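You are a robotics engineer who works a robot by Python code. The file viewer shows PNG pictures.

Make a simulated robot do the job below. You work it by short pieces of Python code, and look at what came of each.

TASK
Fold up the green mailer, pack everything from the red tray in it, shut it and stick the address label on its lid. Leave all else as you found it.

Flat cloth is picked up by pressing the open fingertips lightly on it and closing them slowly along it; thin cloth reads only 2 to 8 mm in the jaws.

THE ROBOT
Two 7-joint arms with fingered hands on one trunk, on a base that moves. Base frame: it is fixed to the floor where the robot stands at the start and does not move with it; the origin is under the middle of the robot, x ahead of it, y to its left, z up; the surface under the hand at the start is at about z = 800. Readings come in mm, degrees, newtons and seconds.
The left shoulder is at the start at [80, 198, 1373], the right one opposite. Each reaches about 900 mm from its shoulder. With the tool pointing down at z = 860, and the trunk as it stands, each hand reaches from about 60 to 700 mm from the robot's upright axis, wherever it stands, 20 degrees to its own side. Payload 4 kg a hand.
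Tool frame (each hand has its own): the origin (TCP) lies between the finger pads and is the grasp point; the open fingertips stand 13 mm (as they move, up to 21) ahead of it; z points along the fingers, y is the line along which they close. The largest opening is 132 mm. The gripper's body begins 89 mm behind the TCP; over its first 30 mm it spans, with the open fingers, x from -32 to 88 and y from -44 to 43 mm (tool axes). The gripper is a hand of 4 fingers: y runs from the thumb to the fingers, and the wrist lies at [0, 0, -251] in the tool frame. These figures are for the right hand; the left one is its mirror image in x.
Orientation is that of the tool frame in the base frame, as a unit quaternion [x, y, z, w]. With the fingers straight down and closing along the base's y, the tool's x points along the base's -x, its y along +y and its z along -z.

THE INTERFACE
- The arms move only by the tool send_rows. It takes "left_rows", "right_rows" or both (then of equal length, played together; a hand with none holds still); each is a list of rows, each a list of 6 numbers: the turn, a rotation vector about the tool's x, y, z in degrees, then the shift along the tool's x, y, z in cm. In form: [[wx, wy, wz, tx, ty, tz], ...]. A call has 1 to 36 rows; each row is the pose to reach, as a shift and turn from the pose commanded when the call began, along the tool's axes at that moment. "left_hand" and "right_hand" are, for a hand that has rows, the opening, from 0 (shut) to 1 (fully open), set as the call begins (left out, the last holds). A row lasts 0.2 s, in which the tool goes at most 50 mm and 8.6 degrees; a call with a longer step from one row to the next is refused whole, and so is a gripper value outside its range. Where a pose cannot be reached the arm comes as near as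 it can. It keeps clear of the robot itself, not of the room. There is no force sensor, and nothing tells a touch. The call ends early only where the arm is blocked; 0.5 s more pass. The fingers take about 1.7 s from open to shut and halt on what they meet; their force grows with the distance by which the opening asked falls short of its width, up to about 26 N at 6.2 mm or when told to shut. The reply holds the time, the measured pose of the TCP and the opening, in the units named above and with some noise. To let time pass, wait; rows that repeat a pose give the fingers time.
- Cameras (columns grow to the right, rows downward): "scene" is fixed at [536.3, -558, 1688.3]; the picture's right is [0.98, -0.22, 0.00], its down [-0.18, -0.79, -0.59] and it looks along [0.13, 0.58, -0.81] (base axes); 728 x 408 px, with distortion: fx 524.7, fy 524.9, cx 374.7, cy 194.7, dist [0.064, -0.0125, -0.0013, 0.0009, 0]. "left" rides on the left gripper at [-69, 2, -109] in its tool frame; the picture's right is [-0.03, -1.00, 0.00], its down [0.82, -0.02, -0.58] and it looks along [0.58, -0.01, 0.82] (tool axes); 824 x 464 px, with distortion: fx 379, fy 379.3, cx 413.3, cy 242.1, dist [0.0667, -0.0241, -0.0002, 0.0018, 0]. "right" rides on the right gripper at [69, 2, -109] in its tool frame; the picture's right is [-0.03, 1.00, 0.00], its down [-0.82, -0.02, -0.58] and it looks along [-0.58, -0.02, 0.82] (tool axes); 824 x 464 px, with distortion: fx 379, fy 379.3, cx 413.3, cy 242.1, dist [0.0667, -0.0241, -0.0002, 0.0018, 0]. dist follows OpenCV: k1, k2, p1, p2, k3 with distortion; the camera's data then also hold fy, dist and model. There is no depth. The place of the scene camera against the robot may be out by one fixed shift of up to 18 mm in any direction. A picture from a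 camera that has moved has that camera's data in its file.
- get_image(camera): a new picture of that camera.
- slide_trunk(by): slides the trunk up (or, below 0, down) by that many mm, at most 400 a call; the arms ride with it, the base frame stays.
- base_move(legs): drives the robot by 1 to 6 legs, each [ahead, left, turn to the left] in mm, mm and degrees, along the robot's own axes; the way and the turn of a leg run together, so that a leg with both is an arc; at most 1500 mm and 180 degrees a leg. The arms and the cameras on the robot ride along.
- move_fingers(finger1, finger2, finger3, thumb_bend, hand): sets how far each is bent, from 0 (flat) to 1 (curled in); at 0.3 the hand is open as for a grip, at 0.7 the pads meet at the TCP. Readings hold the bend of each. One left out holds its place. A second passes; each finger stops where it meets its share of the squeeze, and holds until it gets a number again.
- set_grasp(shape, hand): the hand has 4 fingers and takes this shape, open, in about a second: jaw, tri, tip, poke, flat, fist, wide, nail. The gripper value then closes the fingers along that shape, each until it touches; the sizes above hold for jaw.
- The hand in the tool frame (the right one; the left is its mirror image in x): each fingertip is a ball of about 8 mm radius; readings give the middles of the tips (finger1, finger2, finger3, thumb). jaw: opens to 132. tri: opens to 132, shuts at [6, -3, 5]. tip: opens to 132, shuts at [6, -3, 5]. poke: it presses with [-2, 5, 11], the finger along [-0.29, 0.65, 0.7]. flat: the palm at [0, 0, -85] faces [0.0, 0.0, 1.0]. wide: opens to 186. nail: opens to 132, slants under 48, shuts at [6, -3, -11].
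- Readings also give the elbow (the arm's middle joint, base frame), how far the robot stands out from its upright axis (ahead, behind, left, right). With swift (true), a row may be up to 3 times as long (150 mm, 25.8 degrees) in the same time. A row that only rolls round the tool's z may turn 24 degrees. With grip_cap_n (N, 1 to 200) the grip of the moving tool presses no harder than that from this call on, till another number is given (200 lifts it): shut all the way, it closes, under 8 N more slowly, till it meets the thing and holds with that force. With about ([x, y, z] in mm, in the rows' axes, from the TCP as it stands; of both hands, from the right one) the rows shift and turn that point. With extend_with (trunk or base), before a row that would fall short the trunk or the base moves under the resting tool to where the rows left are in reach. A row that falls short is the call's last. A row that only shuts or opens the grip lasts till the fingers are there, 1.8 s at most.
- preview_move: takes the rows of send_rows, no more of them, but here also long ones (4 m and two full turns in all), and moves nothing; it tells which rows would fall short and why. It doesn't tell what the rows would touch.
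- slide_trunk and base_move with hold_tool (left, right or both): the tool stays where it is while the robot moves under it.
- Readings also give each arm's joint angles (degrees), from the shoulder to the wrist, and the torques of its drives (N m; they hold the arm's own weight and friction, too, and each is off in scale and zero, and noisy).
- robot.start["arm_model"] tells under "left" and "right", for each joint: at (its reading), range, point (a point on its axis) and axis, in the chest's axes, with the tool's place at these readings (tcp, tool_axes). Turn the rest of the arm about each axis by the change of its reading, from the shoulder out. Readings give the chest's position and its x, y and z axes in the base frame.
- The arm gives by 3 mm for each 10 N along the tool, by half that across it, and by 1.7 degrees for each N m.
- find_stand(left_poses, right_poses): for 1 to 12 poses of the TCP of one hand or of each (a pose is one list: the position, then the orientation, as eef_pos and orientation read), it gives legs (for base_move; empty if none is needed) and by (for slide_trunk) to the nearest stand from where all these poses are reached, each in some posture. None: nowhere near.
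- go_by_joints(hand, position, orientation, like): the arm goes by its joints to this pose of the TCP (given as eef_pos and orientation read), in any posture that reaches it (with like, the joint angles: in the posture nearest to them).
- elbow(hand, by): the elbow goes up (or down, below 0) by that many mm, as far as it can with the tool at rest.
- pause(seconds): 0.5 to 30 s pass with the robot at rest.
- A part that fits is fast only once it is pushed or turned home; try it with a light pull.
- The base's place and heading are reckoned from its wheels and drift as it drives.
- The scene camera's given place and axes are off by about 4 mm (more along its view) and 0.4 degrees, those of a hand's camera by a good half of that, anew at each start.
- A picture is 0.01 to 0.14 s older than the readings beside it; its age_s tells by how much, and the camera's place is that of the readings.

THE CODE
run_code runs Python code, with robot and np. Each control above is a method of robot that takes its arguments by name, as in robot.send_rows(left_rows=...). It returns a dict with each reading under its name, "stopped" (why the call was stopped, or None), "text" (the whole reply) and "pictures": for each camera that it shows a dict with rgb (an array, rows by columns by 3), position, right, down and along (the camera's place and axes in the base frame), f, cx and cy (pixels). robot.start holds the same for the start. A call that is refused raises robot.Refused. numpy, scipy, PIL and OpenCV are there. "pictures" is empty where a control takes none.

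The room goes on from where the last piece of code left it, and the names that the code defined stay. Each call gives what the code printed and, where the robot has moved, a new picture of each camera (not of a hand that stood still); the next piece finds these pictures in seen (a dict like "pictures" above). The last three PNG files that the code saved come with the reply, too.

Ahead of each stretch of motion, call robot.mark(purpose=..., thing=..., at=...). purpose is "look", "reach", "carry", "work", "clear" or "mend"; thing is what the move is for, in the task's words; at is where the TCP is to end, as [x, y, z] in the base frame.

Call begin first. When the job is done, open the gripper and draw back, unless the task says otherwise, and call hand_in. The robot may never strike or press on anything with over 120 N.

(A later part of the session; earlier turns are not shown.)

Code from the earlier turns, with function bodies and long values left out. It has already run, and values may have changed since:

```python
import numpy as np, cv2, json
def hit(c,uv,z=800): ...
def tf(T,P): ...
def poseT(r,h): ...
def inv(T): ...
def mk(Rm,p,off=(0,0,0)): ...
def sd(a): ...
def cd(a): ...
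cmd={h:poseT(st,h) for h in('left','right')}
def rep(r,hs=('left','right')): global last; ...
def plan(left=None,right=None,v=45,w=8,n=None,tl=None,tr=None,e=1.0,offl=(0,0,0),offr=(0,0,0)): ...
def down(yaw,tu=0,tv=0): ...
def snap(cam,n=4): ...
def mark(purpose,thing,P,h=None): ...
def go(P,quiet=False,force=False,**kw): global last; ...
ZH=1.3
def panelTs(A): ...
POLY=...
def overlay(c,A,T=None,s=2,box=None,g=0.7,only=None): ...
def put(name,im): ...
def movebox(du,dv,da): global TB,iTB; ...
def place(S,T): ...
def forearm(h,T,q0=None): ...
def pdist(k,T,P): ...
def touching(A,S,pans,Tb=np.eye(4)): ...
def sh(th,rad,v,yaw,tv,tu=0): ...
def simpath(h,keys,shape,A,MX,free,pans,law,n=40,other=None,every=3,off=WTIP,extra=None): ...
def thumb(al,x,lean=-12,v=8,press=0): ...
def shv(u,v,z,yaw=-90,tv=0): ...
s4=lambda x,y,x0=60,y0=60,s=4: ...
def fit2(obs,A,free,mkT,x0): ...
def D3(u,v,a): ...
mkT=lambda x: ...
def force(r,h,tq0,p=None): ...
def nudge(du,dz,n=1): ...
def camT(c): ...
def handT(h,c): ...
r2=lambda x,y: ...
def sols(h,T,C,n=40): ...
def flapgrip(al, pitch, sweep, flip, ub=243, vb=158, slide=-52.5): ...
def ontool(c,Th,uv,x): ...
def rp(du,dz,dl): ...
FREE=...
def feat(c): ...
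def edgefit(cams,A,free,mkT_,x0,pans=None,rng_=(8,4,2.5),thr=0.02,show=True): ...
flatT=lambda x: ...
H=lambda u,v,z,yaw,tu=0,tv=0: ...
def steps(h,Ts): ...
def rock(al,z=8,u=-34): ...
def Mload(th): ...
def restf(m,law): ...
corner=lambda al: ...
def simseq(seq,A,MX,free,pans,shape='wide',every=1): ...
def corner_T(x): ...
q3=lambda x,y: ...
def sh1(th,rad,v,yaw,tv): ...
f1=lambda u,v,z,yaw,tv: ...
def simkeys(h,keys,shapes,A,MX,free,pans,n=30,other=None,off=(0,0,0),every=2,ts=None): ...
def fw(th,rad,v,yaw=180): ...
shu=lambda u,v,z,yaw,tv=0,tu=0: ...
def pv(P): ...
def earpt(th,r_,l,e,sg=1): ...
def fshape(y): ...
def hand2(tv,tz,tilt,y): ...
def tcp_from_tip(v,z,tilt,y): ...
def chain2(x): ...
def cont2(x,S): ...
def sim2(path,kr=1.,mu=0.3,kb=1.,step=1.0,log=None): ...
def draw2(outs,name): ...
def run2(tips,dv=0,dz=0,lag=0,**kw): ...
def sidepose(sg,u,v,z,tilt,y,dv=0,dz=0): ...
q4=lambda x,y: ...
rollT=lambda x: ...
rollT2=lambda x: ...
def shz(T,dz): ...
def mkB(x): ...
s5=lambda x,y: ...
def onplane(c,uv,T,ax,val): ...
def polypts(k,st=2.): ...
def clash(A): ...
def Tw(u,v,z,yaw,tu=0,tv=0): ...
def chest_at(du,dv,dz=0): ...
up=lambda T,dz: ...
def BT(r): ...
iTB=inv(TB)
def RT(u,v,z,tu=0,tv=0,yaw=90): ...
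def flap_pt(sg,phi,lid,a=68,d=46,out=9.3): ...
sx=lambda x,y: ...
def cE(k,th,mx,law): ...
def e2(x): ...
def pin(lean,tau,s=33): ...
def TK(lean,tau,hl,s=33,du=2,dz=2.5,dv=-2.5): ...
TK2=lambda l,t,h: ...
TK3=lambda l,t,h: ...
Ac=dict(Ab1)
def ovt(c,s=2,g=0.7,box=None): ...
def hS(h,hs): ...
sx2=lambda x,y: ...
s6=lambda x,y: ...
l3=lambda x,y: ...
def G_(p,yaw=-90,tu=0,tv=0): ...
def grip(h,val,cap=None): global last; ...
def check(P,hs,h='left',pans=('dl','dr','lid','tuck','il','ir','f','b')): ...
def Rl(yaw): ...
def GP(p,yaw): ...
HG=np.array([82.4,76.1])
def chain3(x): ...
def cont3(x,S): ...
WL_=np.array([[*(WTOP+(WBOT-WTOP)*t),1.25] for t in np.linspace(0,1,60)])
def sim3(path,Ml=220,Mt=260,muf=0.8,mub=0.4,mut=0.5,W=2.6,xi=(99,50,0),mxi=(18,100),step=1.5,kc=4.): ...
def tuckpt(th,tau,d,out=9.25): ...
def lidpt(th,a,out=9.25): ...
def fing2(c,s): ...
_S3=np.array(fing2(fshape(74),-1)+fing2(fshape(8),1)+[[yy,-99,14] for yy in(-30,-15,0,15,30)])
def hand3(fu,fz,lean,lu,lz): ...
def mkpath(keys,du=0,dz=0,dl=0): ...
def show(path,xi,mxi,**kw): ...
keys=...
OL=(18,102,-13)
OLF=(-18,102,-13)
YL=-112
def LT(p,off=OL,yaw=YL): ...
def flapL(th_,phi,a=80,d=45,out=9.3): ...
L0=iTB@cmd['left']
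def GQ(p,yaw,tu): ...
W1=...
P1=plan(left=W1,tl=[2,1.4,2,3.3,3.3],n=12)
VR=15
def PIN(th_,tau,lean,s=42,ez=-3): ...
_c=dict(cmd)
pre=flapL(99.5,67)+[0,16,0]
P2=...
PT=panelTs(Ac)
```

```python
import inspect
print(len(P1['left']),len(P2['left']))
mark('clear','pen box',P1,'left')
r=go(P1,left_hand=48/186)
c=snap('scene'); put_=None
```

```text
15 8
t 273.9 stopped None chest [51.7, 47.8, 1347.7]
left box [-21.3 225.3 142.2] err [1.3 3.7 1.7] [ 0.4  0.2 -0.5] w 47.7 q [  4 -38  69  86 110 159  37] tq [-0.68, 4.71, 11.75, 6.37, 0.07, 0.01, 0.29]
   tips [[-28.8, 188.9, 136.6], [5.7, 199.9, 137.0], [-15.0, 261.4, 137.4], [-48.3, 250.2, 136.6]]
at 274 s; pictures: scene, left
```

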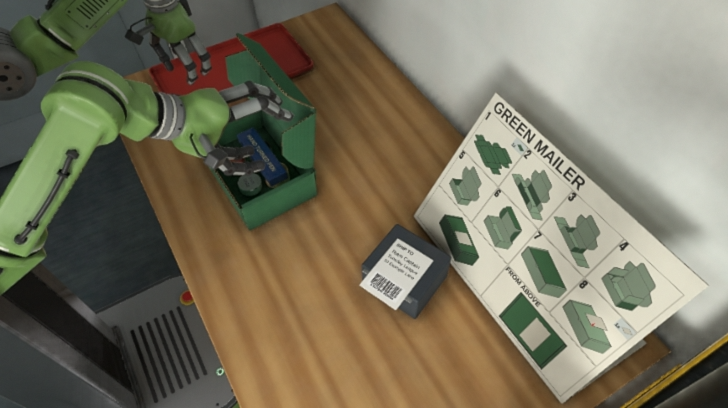

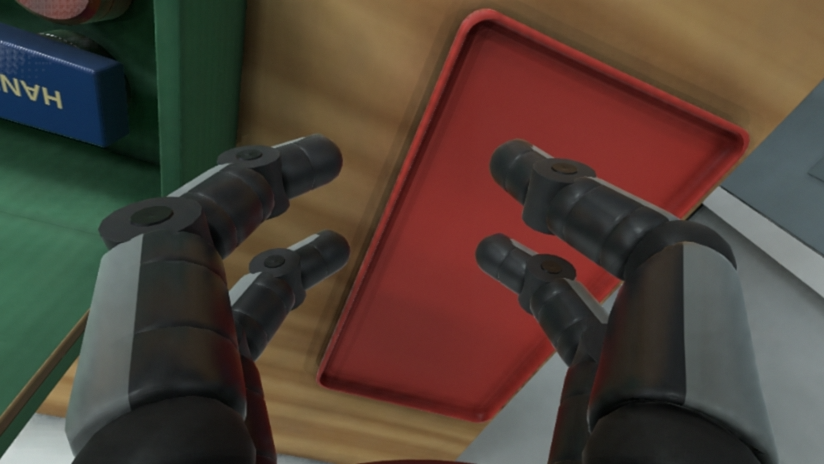

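```python
cs=snap('scene'); cl=snap('left'); cr=snap('right')
put('a.png',overlay(cs,Ac,s=4,box=(150,0,400,250)))
put('b.png',overlay(cr,Ac,s=2))
put('c.png',overlay(cl,Ac,s=2))
```

```text
at 274 s; pictures: a.png, b.png, c.png
```

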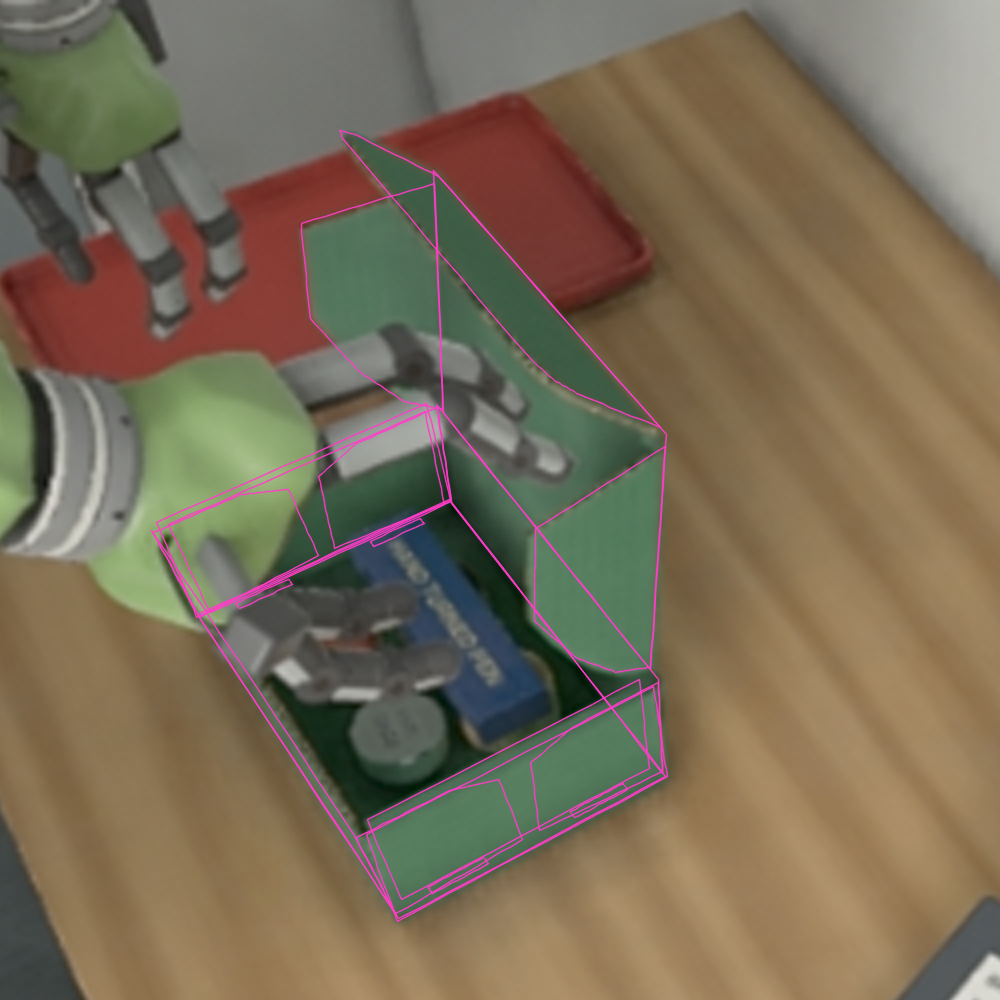

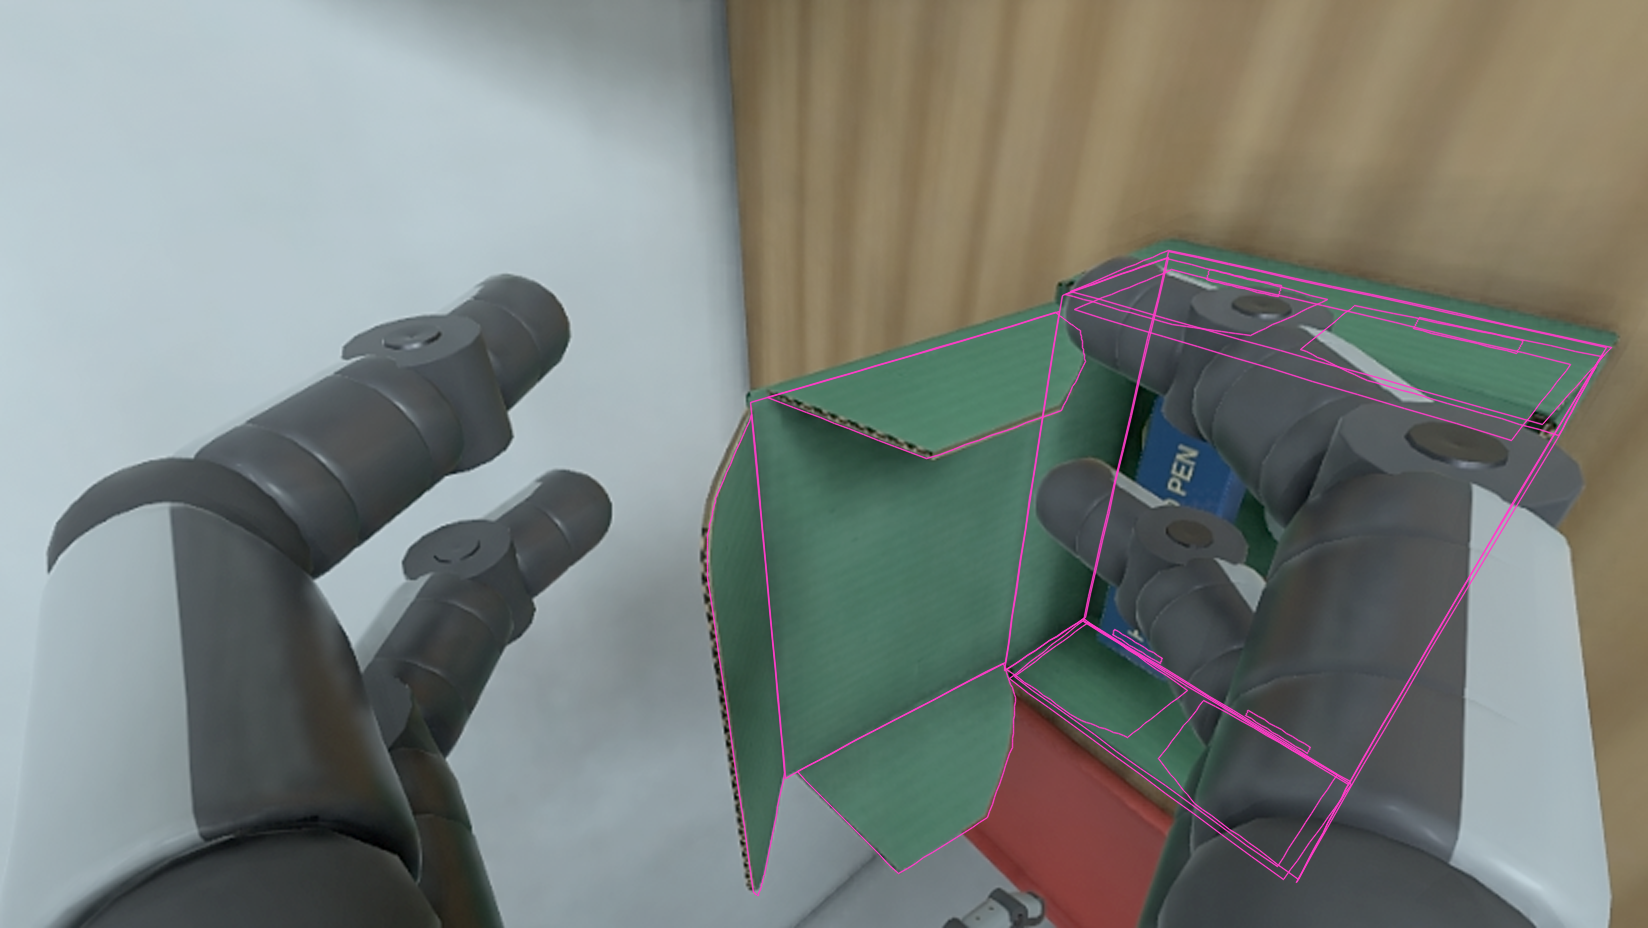

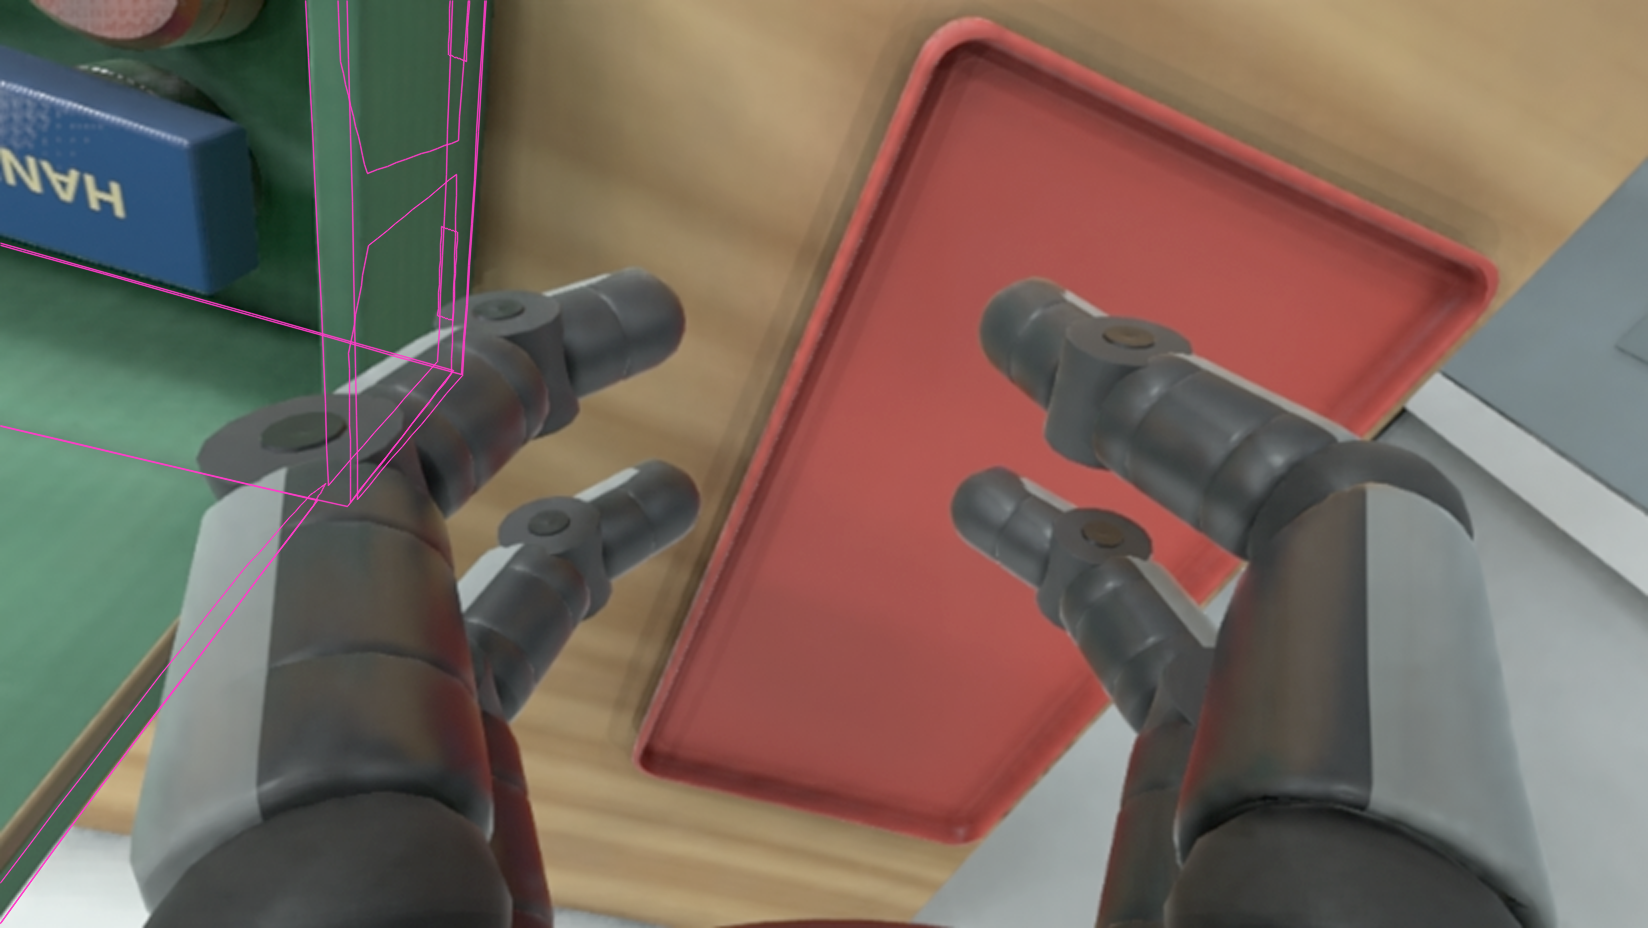

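```python
for uv in [(218/2,143/2),(200/2,290/2),(245/2,125/2),(256/2,275/2)]:
    for z in (40,50,60,64):
        print(uv,z,tf(iTB,hit(cl,uv,800+z)).round(1))
for k in ('left','right'):
    B=iTB@P2[k][-1]; print(k,B[:3,3].round(1),B[:3,:3].round(2))
print(pv(P2))
print(OL,OLF,YL,VR,HG)
```

```text
(109.0, 71.5) 40 [ 5.7 72.8 40. ]
(109.0, 71.5) 50 [ 1.4 78.9 50. ]
(109.0, 71.5) 60 [-2.9 85.  60. ]
(109.0, 71.5) 64 [-4.6 87.4 64. ]
(100.0, 145.0) 40 [49.2 63.9 40. ]
(100.0, 145.0) 50 [42.8 70.5 50. ]
(100.0, 145.0) 60 [36.5 77.  60. ]
(100.0, 145.0) 64 [34.  79.6 64. ]
(122.5, 62.5) 40 [-1.1 79.4 40. ]
(122.5, 62.5) 50 [-5.1 85.2 50. ]
(122.5, 62.5) 60 [-9. 91. 60.]
(122.5, 62.5) 64 [-10.6  93.3  64. ]
(128.0, 137.5) 40 [39.4 78.6 40. ]
(128.0, 137.5) 50 [33.5 84.4 50. ]
(128.0, 137.5) 60 [27.7 90.3 60. ]
(128.0, 137.5) 64 [25.3 92.6 64. ]
left [ 79.1 250.5 146.3] [[ 0.93 -0.37  0.  ]
 [-0.37 -0.93  0.  ]
 [ 0.    0.   -1.  ]]
right [ 78.5   9.5 259.9] [[-0.   -0.64  0.77]
 [-1.    0.    0.  ]
 [-0.   -0.77 -0.64]]
every row is in reach
(18, 102, -13) (-18, 102, -13) -112 15 [82.4 76.1]
at 274 s; pictures: scene
```

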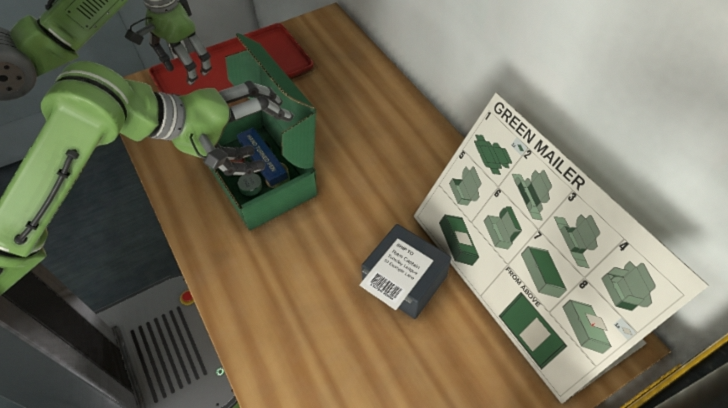

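```python
mark('reach','mailer lid',P2,'right')
r=go(P2,left_hand=1.0,right_hand=52/186,grip_cap_n=200)
tqR=np.array(r['right_joint torques']); tqL=np.array(r['left_joint torques'])
cs=snap('scene'); cl=snap('left'); cr=snap('right')
put('a.png',overlay(cs,Ac,s=4,box=(150,0,400,250)))
put('b.png',overlay(cr,Ac,s=2))
put('c.png',overlay(cl,Ac,s=2))
```

```text
t 276.6 stopped None chest [51.8, 50.4, 1349.2]
left box [ 81.8 252.7 147.1] err [2.7 2.2 0.8] [ 0.6  0.1 -0.3] w 184.9 q [  8 -17  71  57 121 146   5] tq [-1.04, 10.09, 13.74, 6.86, 0.04, -0.12, 0.33]
   tips [[27.4, 165.8, 158.1], [59.8, 153.0, 157.3], [137.3, 340.6, 161.1], [102.4, 353.3, 162.0]]
right box [ 78.4  12.6 253.8] err [-0.1  3.1 -6.1] [-0.6  0.3 -0.2] w 51.6 q [-43 -24  48 103 117 104  -2] tq [0.37, 5.44, 10.93, 5.82, -0.44, -0.71, -0.03]
   tips [[59.9, -5.6, 224.9], [60.3, 30.9, 224.6], [104.5, 31.5, 275.5], [104.7, -5.8, 276.5]]
at 277 s; pictures: scene, right, left, a.png, b.png, c.png
```

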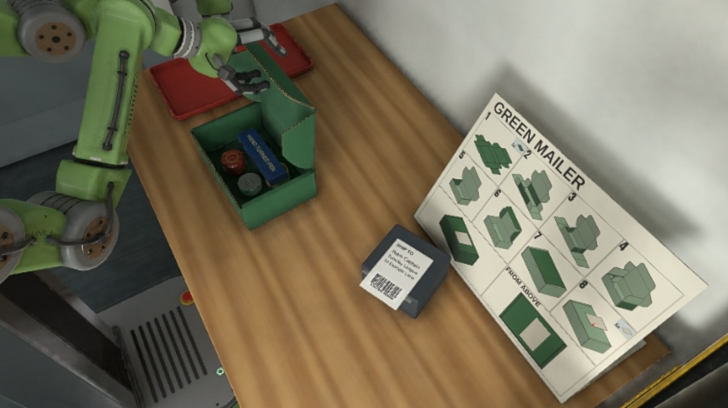

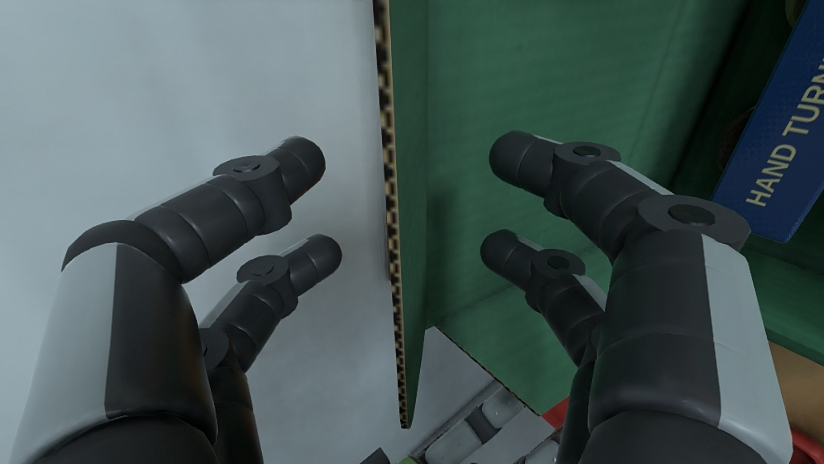

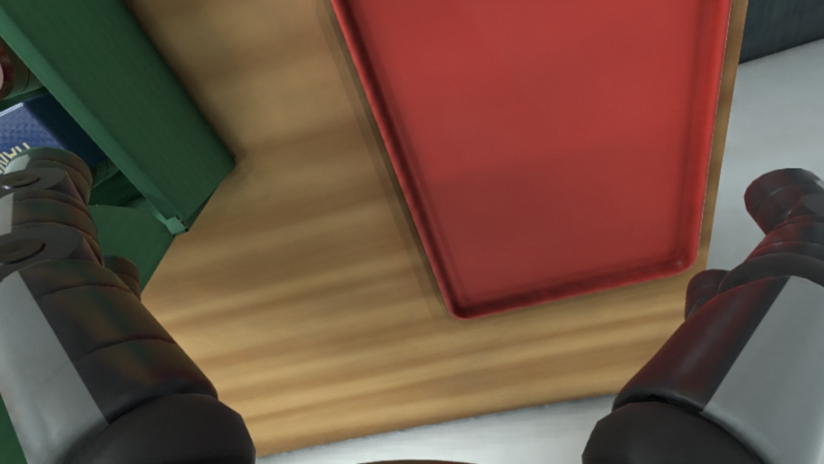

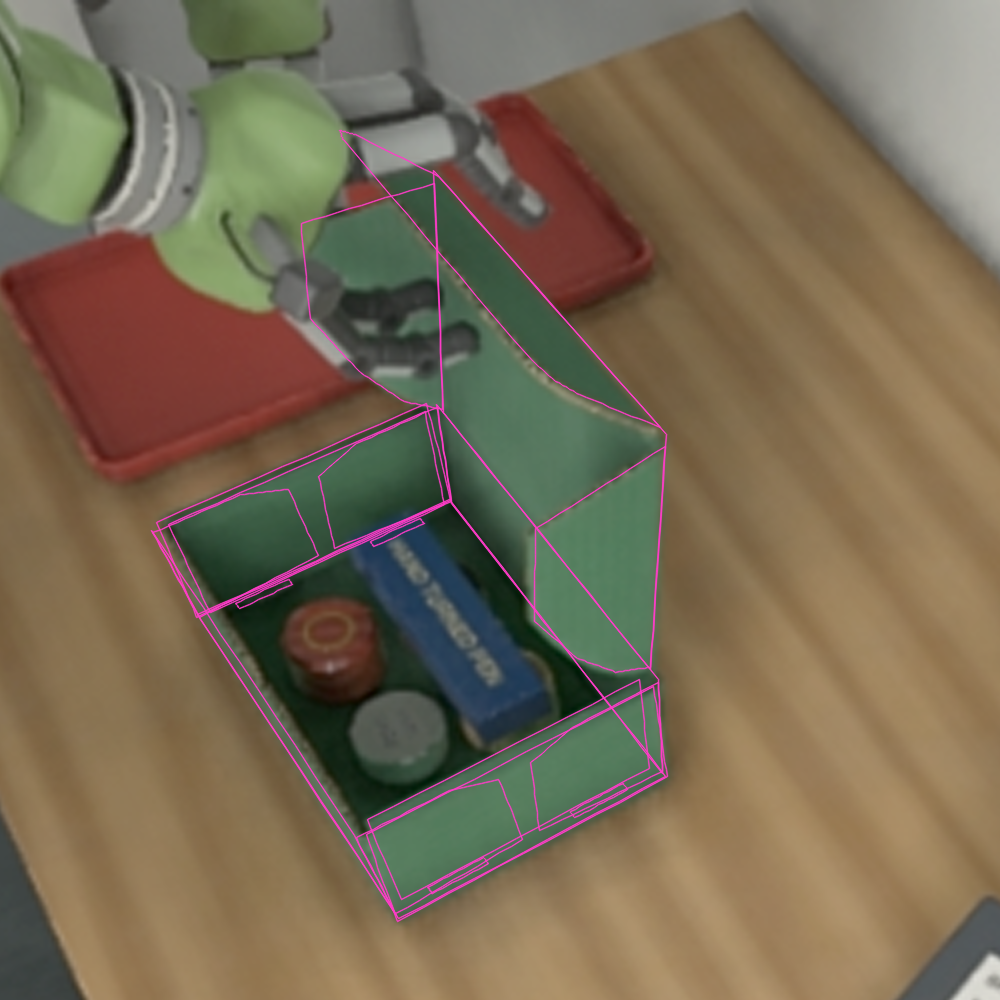

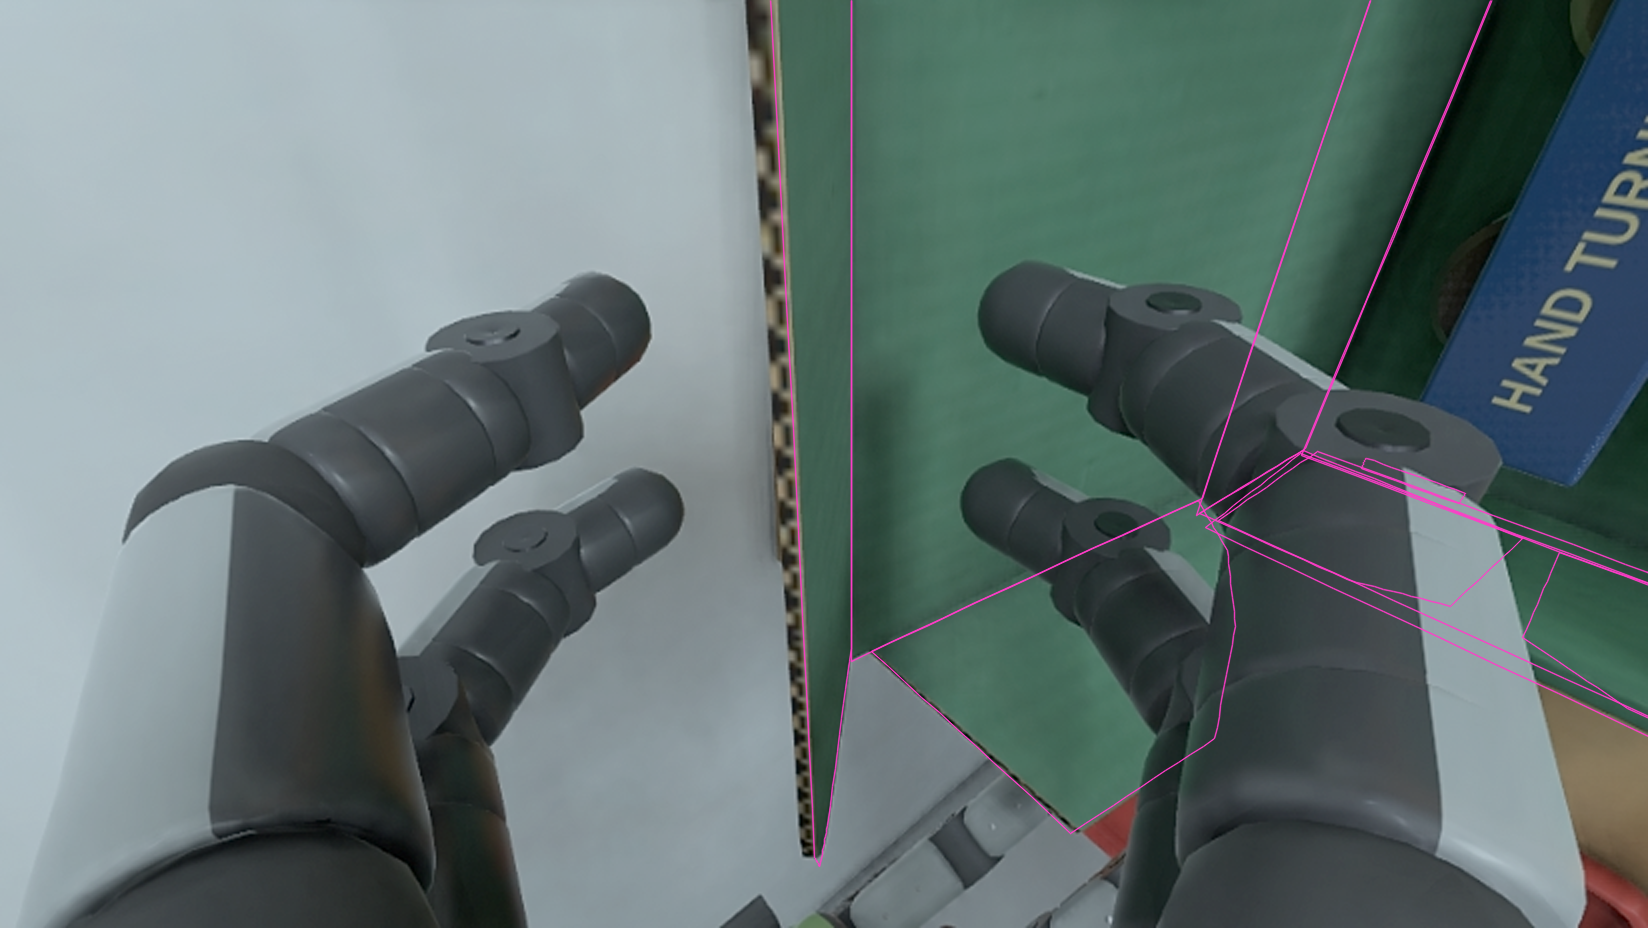

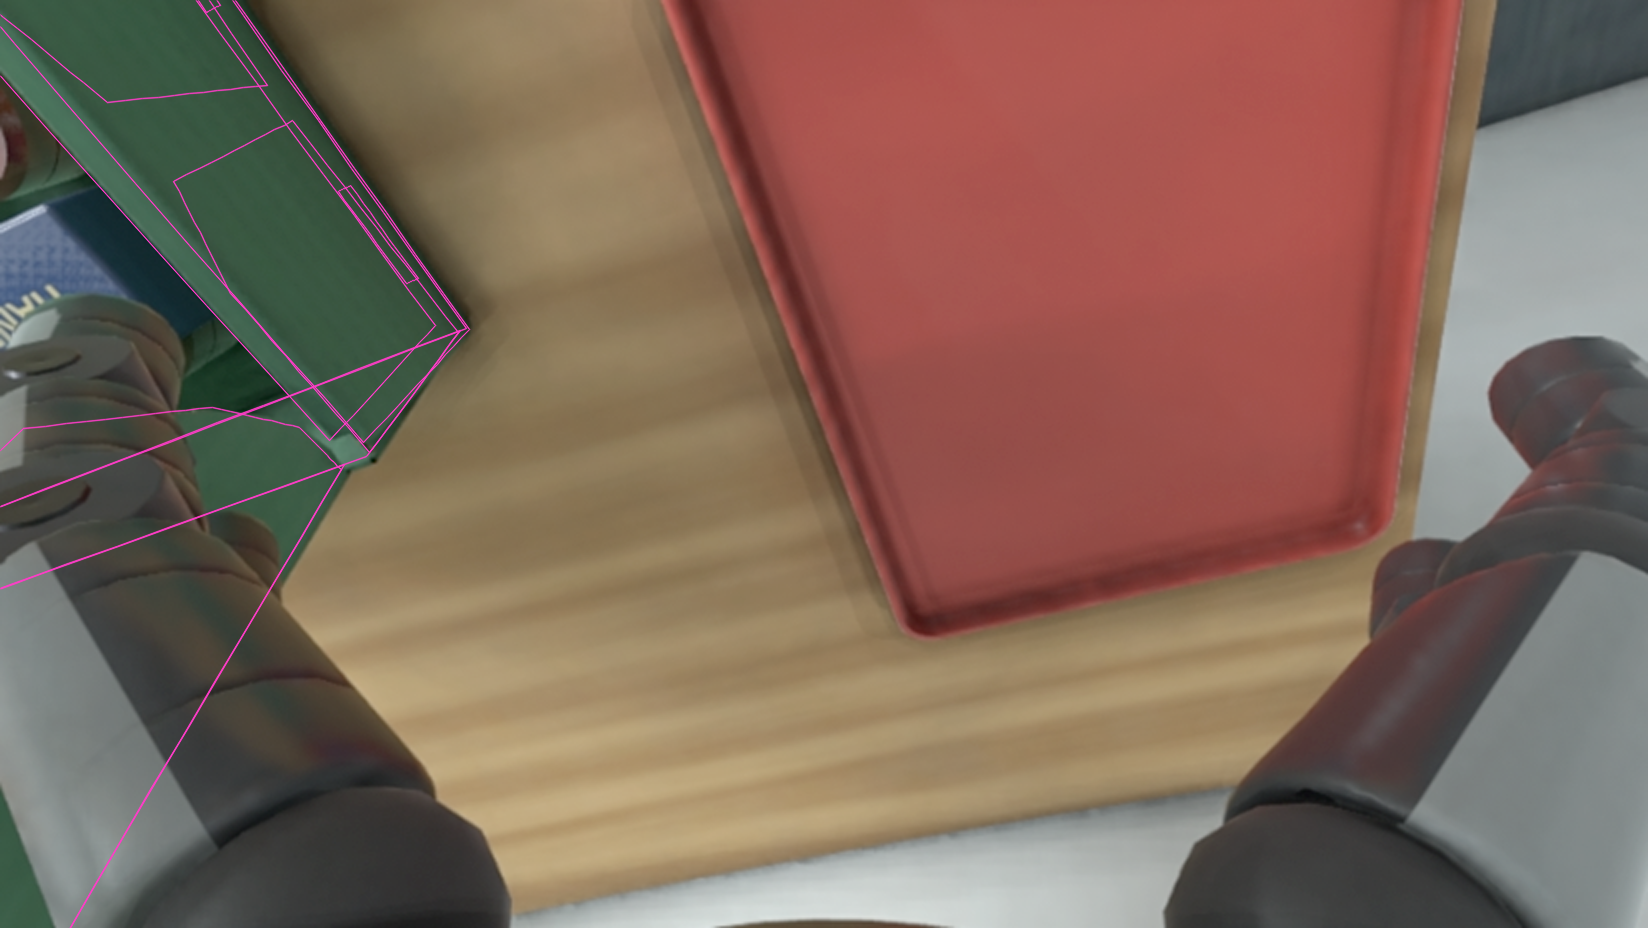

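```python
print(flapL(99.5,67).round(1),flapL(98.5,80).round(1),flapL(97,92).round(1))
for th in (90,80,70,60,50): print(th,flapL(th,92).round(1))
print(POLY['dl'],POLY['tuck'])
P3=plan(left=[LT(flapL(98.5,76)),LT(flapL(97,92))],right=[PIN(98.7,72,-55,ez=-1),PIN(97,96,-62,ez=3)],n=9,offr=(0,0,3))
print(len(P3['left']),pv(P3))
for a,b in zip(P3['left'],P3['right']): print(tf(iTB@a,OL).round(1),(iTB@b)[:3,3].round(1))
```

```text
[ 58.4 136.1 161.3] [ 52.  127.  161.6] [ 47.2 117.7 161. ]
90 [ 37.1 117.7 156.1]
80 [ 23.9 117.7 147.1]
70 [ 12.5 117.7 135.8]
60 [  3.2 117.7 122.8]
50 [ -3.7 117.7 108.3]
[(154, 110), (160, 130), (180, 152), (215, 175), (272, 175), (295, 110)] [(302, -105), (302, 105), (355, 105), (367, 100), (372, 88), (372, -88), (367, -100), (355, -105)]
9 every row is in reach
[ 57.4 147.2 159.3] [ 76.8   9.5 258.2]
[ 56.8 142.5 159.3] [ 73.    9.5 254.1]
[ 55.9 137.9 159.3] [ 69.5   9.5 249.7]
[ 54.8 133.4 159.4] [ 66.7   9.5 245.3]
[ 53.3 129.  159.4] [ 64.3   9.5 240.7]
[ 51.6 124.7 159.3] [ 62.    9.5 236. ]
[ 49.6 120.5 159.3] [ 60.1   9.5 231.2]
[ 47.4 116.4 159.1] [ 58.5   9.5 226.2]
[ 46.4 114.7 159. ] [ 58.    9.5 224.1]
at 277 s; pictures: scene
```

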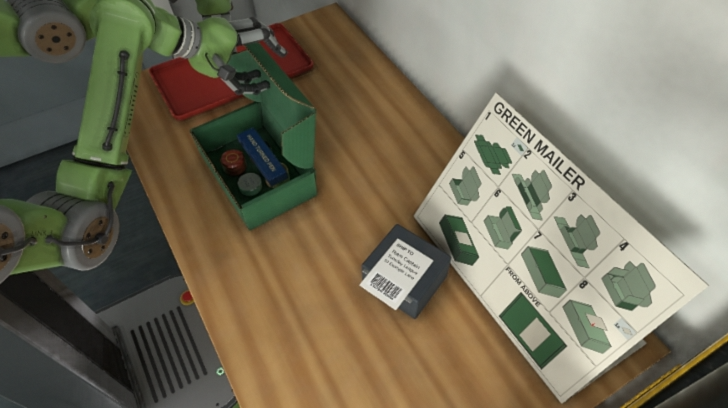

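```python
mark('work','mailer lid',P3,'right')
r=grip('right',0.0,200); rep(r,('right',))
r=go(P3)
print(force(r,'right',tqR),force(r,'left',tqL))
Ac.update(lid=-5.4+2.5,tuck=96,dl=92)
cs=snap('scene'); cl=snap('left'); cr=snap('right')
put('a.png',overlay(cs,Ac,s=4,box=(150,0,400,250)))
put('b.png',overlay(cr,Ac,s=2))
put('c.png',overlay(cl,Ac,s=2))
```

```text
t 278.9 stopped None chest [51.7, 50.4, 1349.1]
right box [ 78.3  12.8 253.4] err [-0.2  3.3 -6.5] [-0.6  0.3 -0.2] w 0.0 q [-43 -24  48 103 117 104  -2] tq [0.47, 6.77, 11.28, 5.71, -0.54, -0.93, 0.0]
   tips [[77.4, -5.3, 246.1], [78.7, 30.5, 245.5], [86.3, 31.0, 256.0], [86.8, -6.0, 254.9]]
t 282.0 stopped None chest [49.9, 47.1, 1348.8]
left box [ 68.9 216.7 149.5] err [0.9 0.7 3.5] [ 0.4  0.2 -0.3] w 184.8 q [  3 -20  72  60 120 147   8] tq [-0.93, 9.75, 13.45, 7.17, 0.07, 0.01, 0.29]
   tips [[14.5, 129.9, 160.7], [46.8, 117.1, 159.9], [124.3, 304.7, 163.3], [89.4, 317.4, 164.2]]
right box [ 57.6  13.8 229.5] err [-0.4  4.3  5.4] [-0.5 -1.5 -0.1] w 0.0 q [-50 -30  36 110 111  83  21] tq [-1.06, -3.46, 0.76, -1.48, 2.6, 2.7, 0.02]
   tips [[58.7, -4.0, 220.2], [60.1, 31.7, 221.9], [64.0, 31.4, 234.6], [63.1, -4.1, 232.5]]
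(array([ -6.88537094,   0.05647237, -17.04151646]), array([-0.1, -0.4, -0.9,  0.3, -0. , -0.3,  0. ])) (array([-1.34347009,  0.05040936,  0.72061453]), array([ 0.1, -0.1, -0.3,  0.3,  0. , -0. , -0. ]))
at 282 s; pictures: scene, right, left, a.png, b.png, c.png
```

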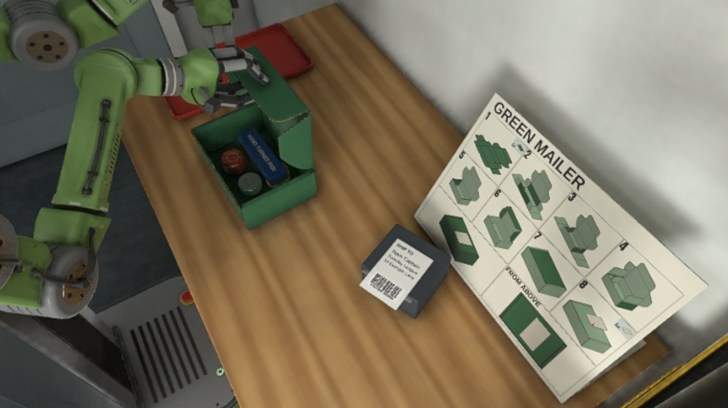

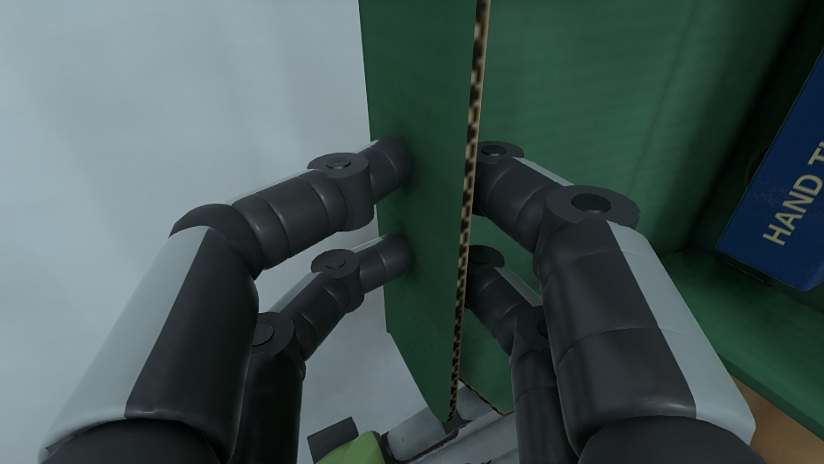

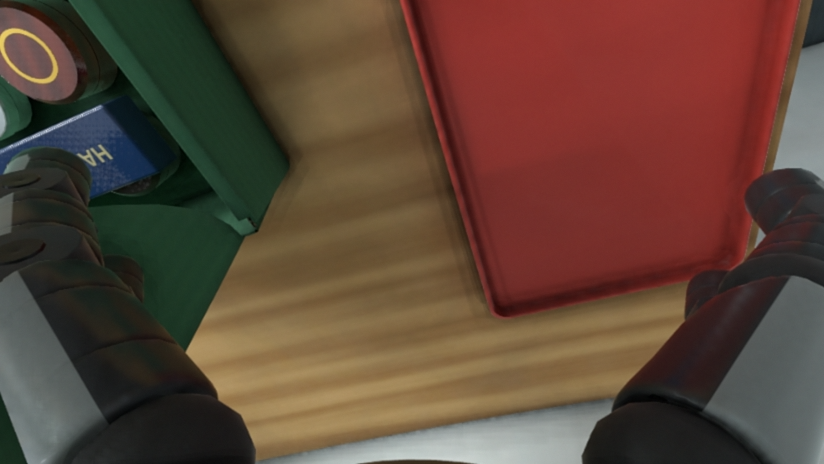

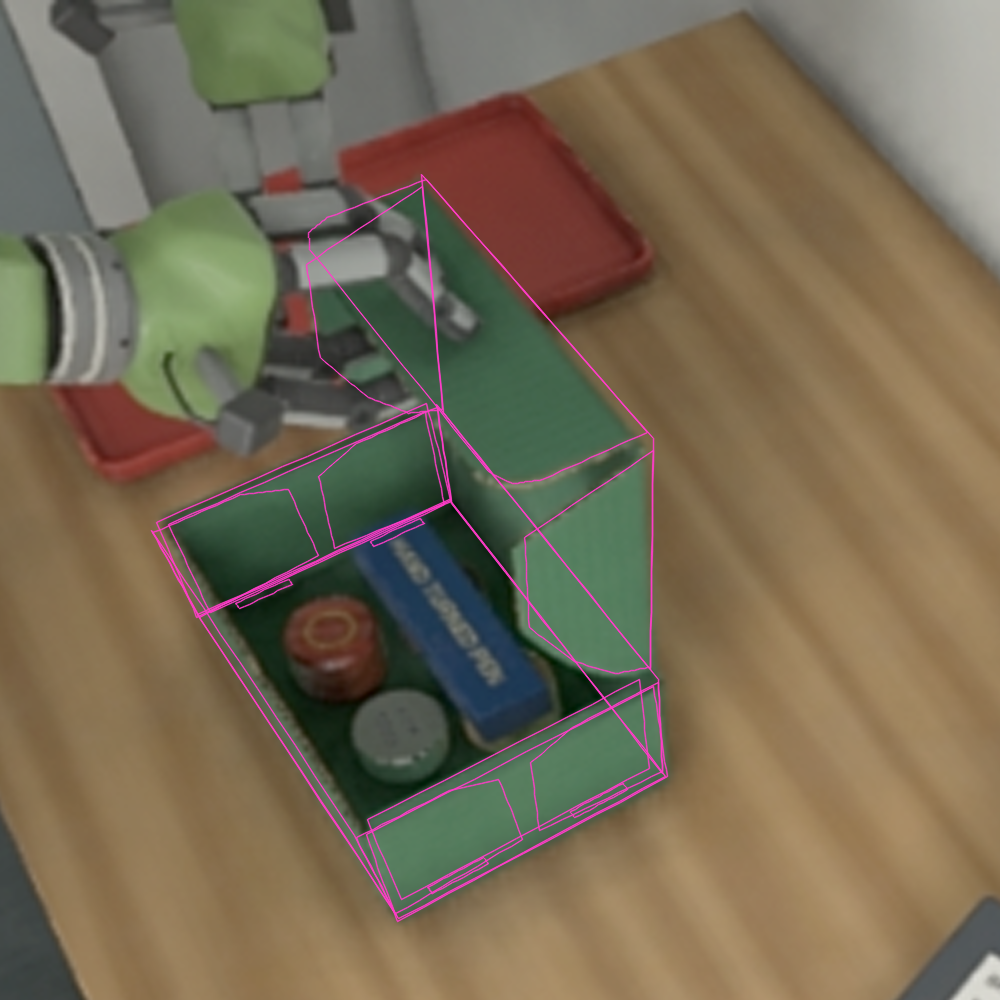

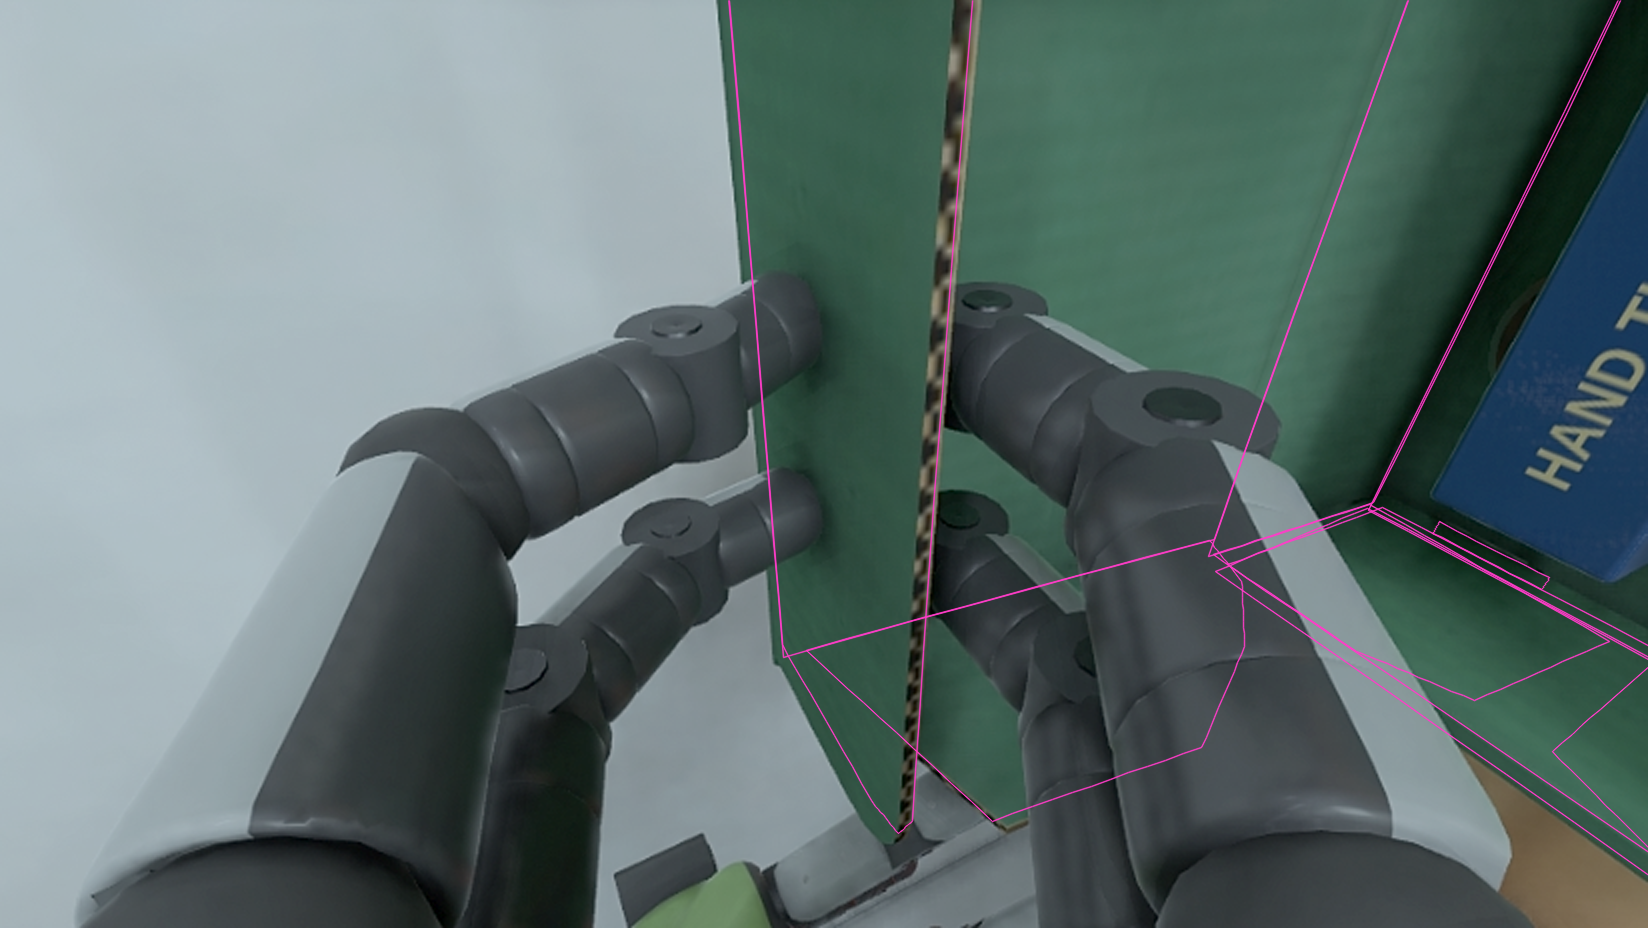

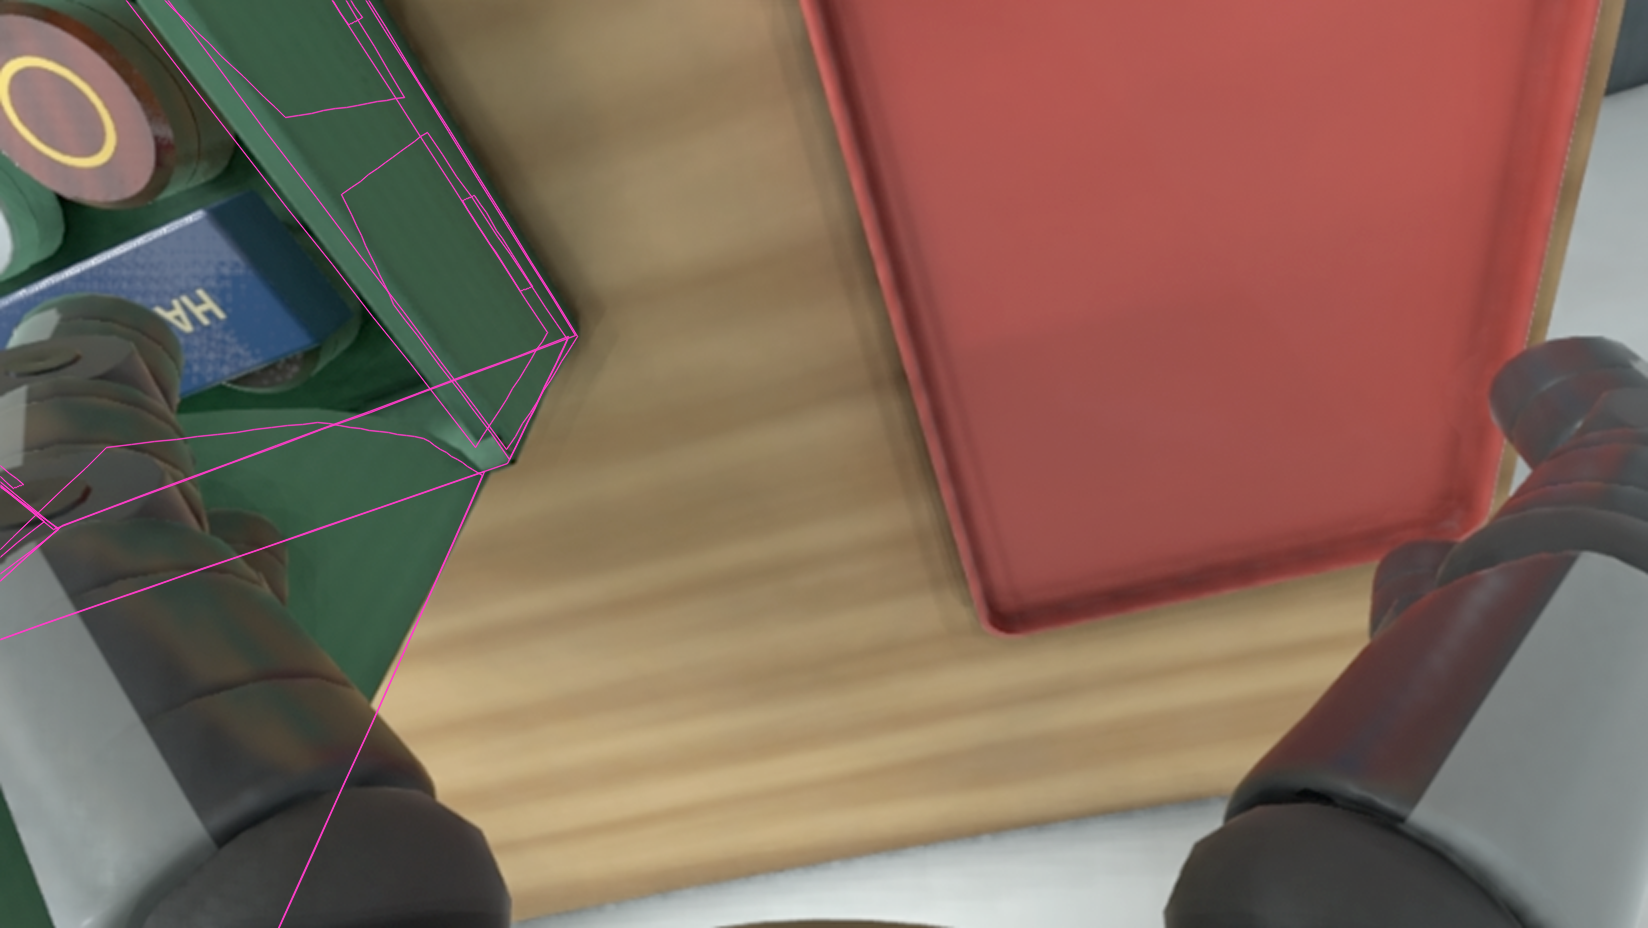

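```python
print(FREE)
for cams in ([cs],[cr],[cl],[cs,cr,cl]):
    try:
        T_,A_,x_=edgefit(cams,Ac,['lid','tuck','dl','dr'],mkB,[0,0,0])
    except Exception as e: print('fail',e)
print(tf(inv(poseT(r,'right')),r['right_fingertips']).round(1), r.keys())
```

```text
{'tuck': [(1, 2), (2, 3), (3, 4), (4, 5), (5, 6), (6, 7), (7, 0)], 'dl': [(1, 2), (2, 3), (3, 4), (4, 5)], 'dr': [(1, 2), (2, 3), (3, 4), (4, 5)], 'ebl': [(1, 2), (2, 3)], 'ebr': [(1, 2), (2, 3)], 'efl': [(1, 2), (2, 3), (3, 4)], 'efr': [(1, 2), (2, 3), (3, 4)], 'il': [(1, 2), (2, 3), (3, 0)], 'ir': [(1, 2), (2, 3), (3, 0)], 'f': [(2, 3)]}
pose [ 3.8  3.3 -1.7] {'lid': -0.2, 'tuck': 90.8, 'dl': 71.8, 'dr': 83.4} n 96 med 0.47
pose [ 1.9 -5.1 -0.1] {'lid': 1.9, 'tuck': 84.4, 'dl': 85.7, 'dr': 90.0} n 36 med 0.23
pose [ 2.1 12.1 -0.6] {'lid': 3.3, 'tuck': 96.0, 'dl': 70.2, 'dr': 90.0} n 26 med 0.05
pose [ 2.8 11.7 -0.6] {'lid': -0.4, 'tuck': 90.2, 'dl': 100.5, 'dr': 79.9} n 146 med 0.44
[[   7.2 1147.    -4. ]
 [  -3.9 1161.8  -34.6]
 [   8.4 1165.9  -37.6]
 [  19.3 1150.5   -7.4]] dict_keys(['stopped', 'text', 'clock', 'left_eef_pos', 'left_orientation', 'left_width', 'left_shape', 'left_bend', 'left_fingertips', 'left_joint angles', 'left_joint torques', 'left_elbow', 'right_eef_pos', 'right_orientation', 'right_width', 'right_shape', 'right_bend', 'right_fingertips', 'right_joint angles', 'right_joint torques', 'right_elbow', "left joints allow a turn about the tool's z of", "right joints allow a turn about the tool's z of", 'trunk travel left (down, up)', 'robot x, y, heading', 'stands out', 'chest position', 'chest axes', 'pictures'])
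at 282 s; pictures: none, as the robot has not moved
```

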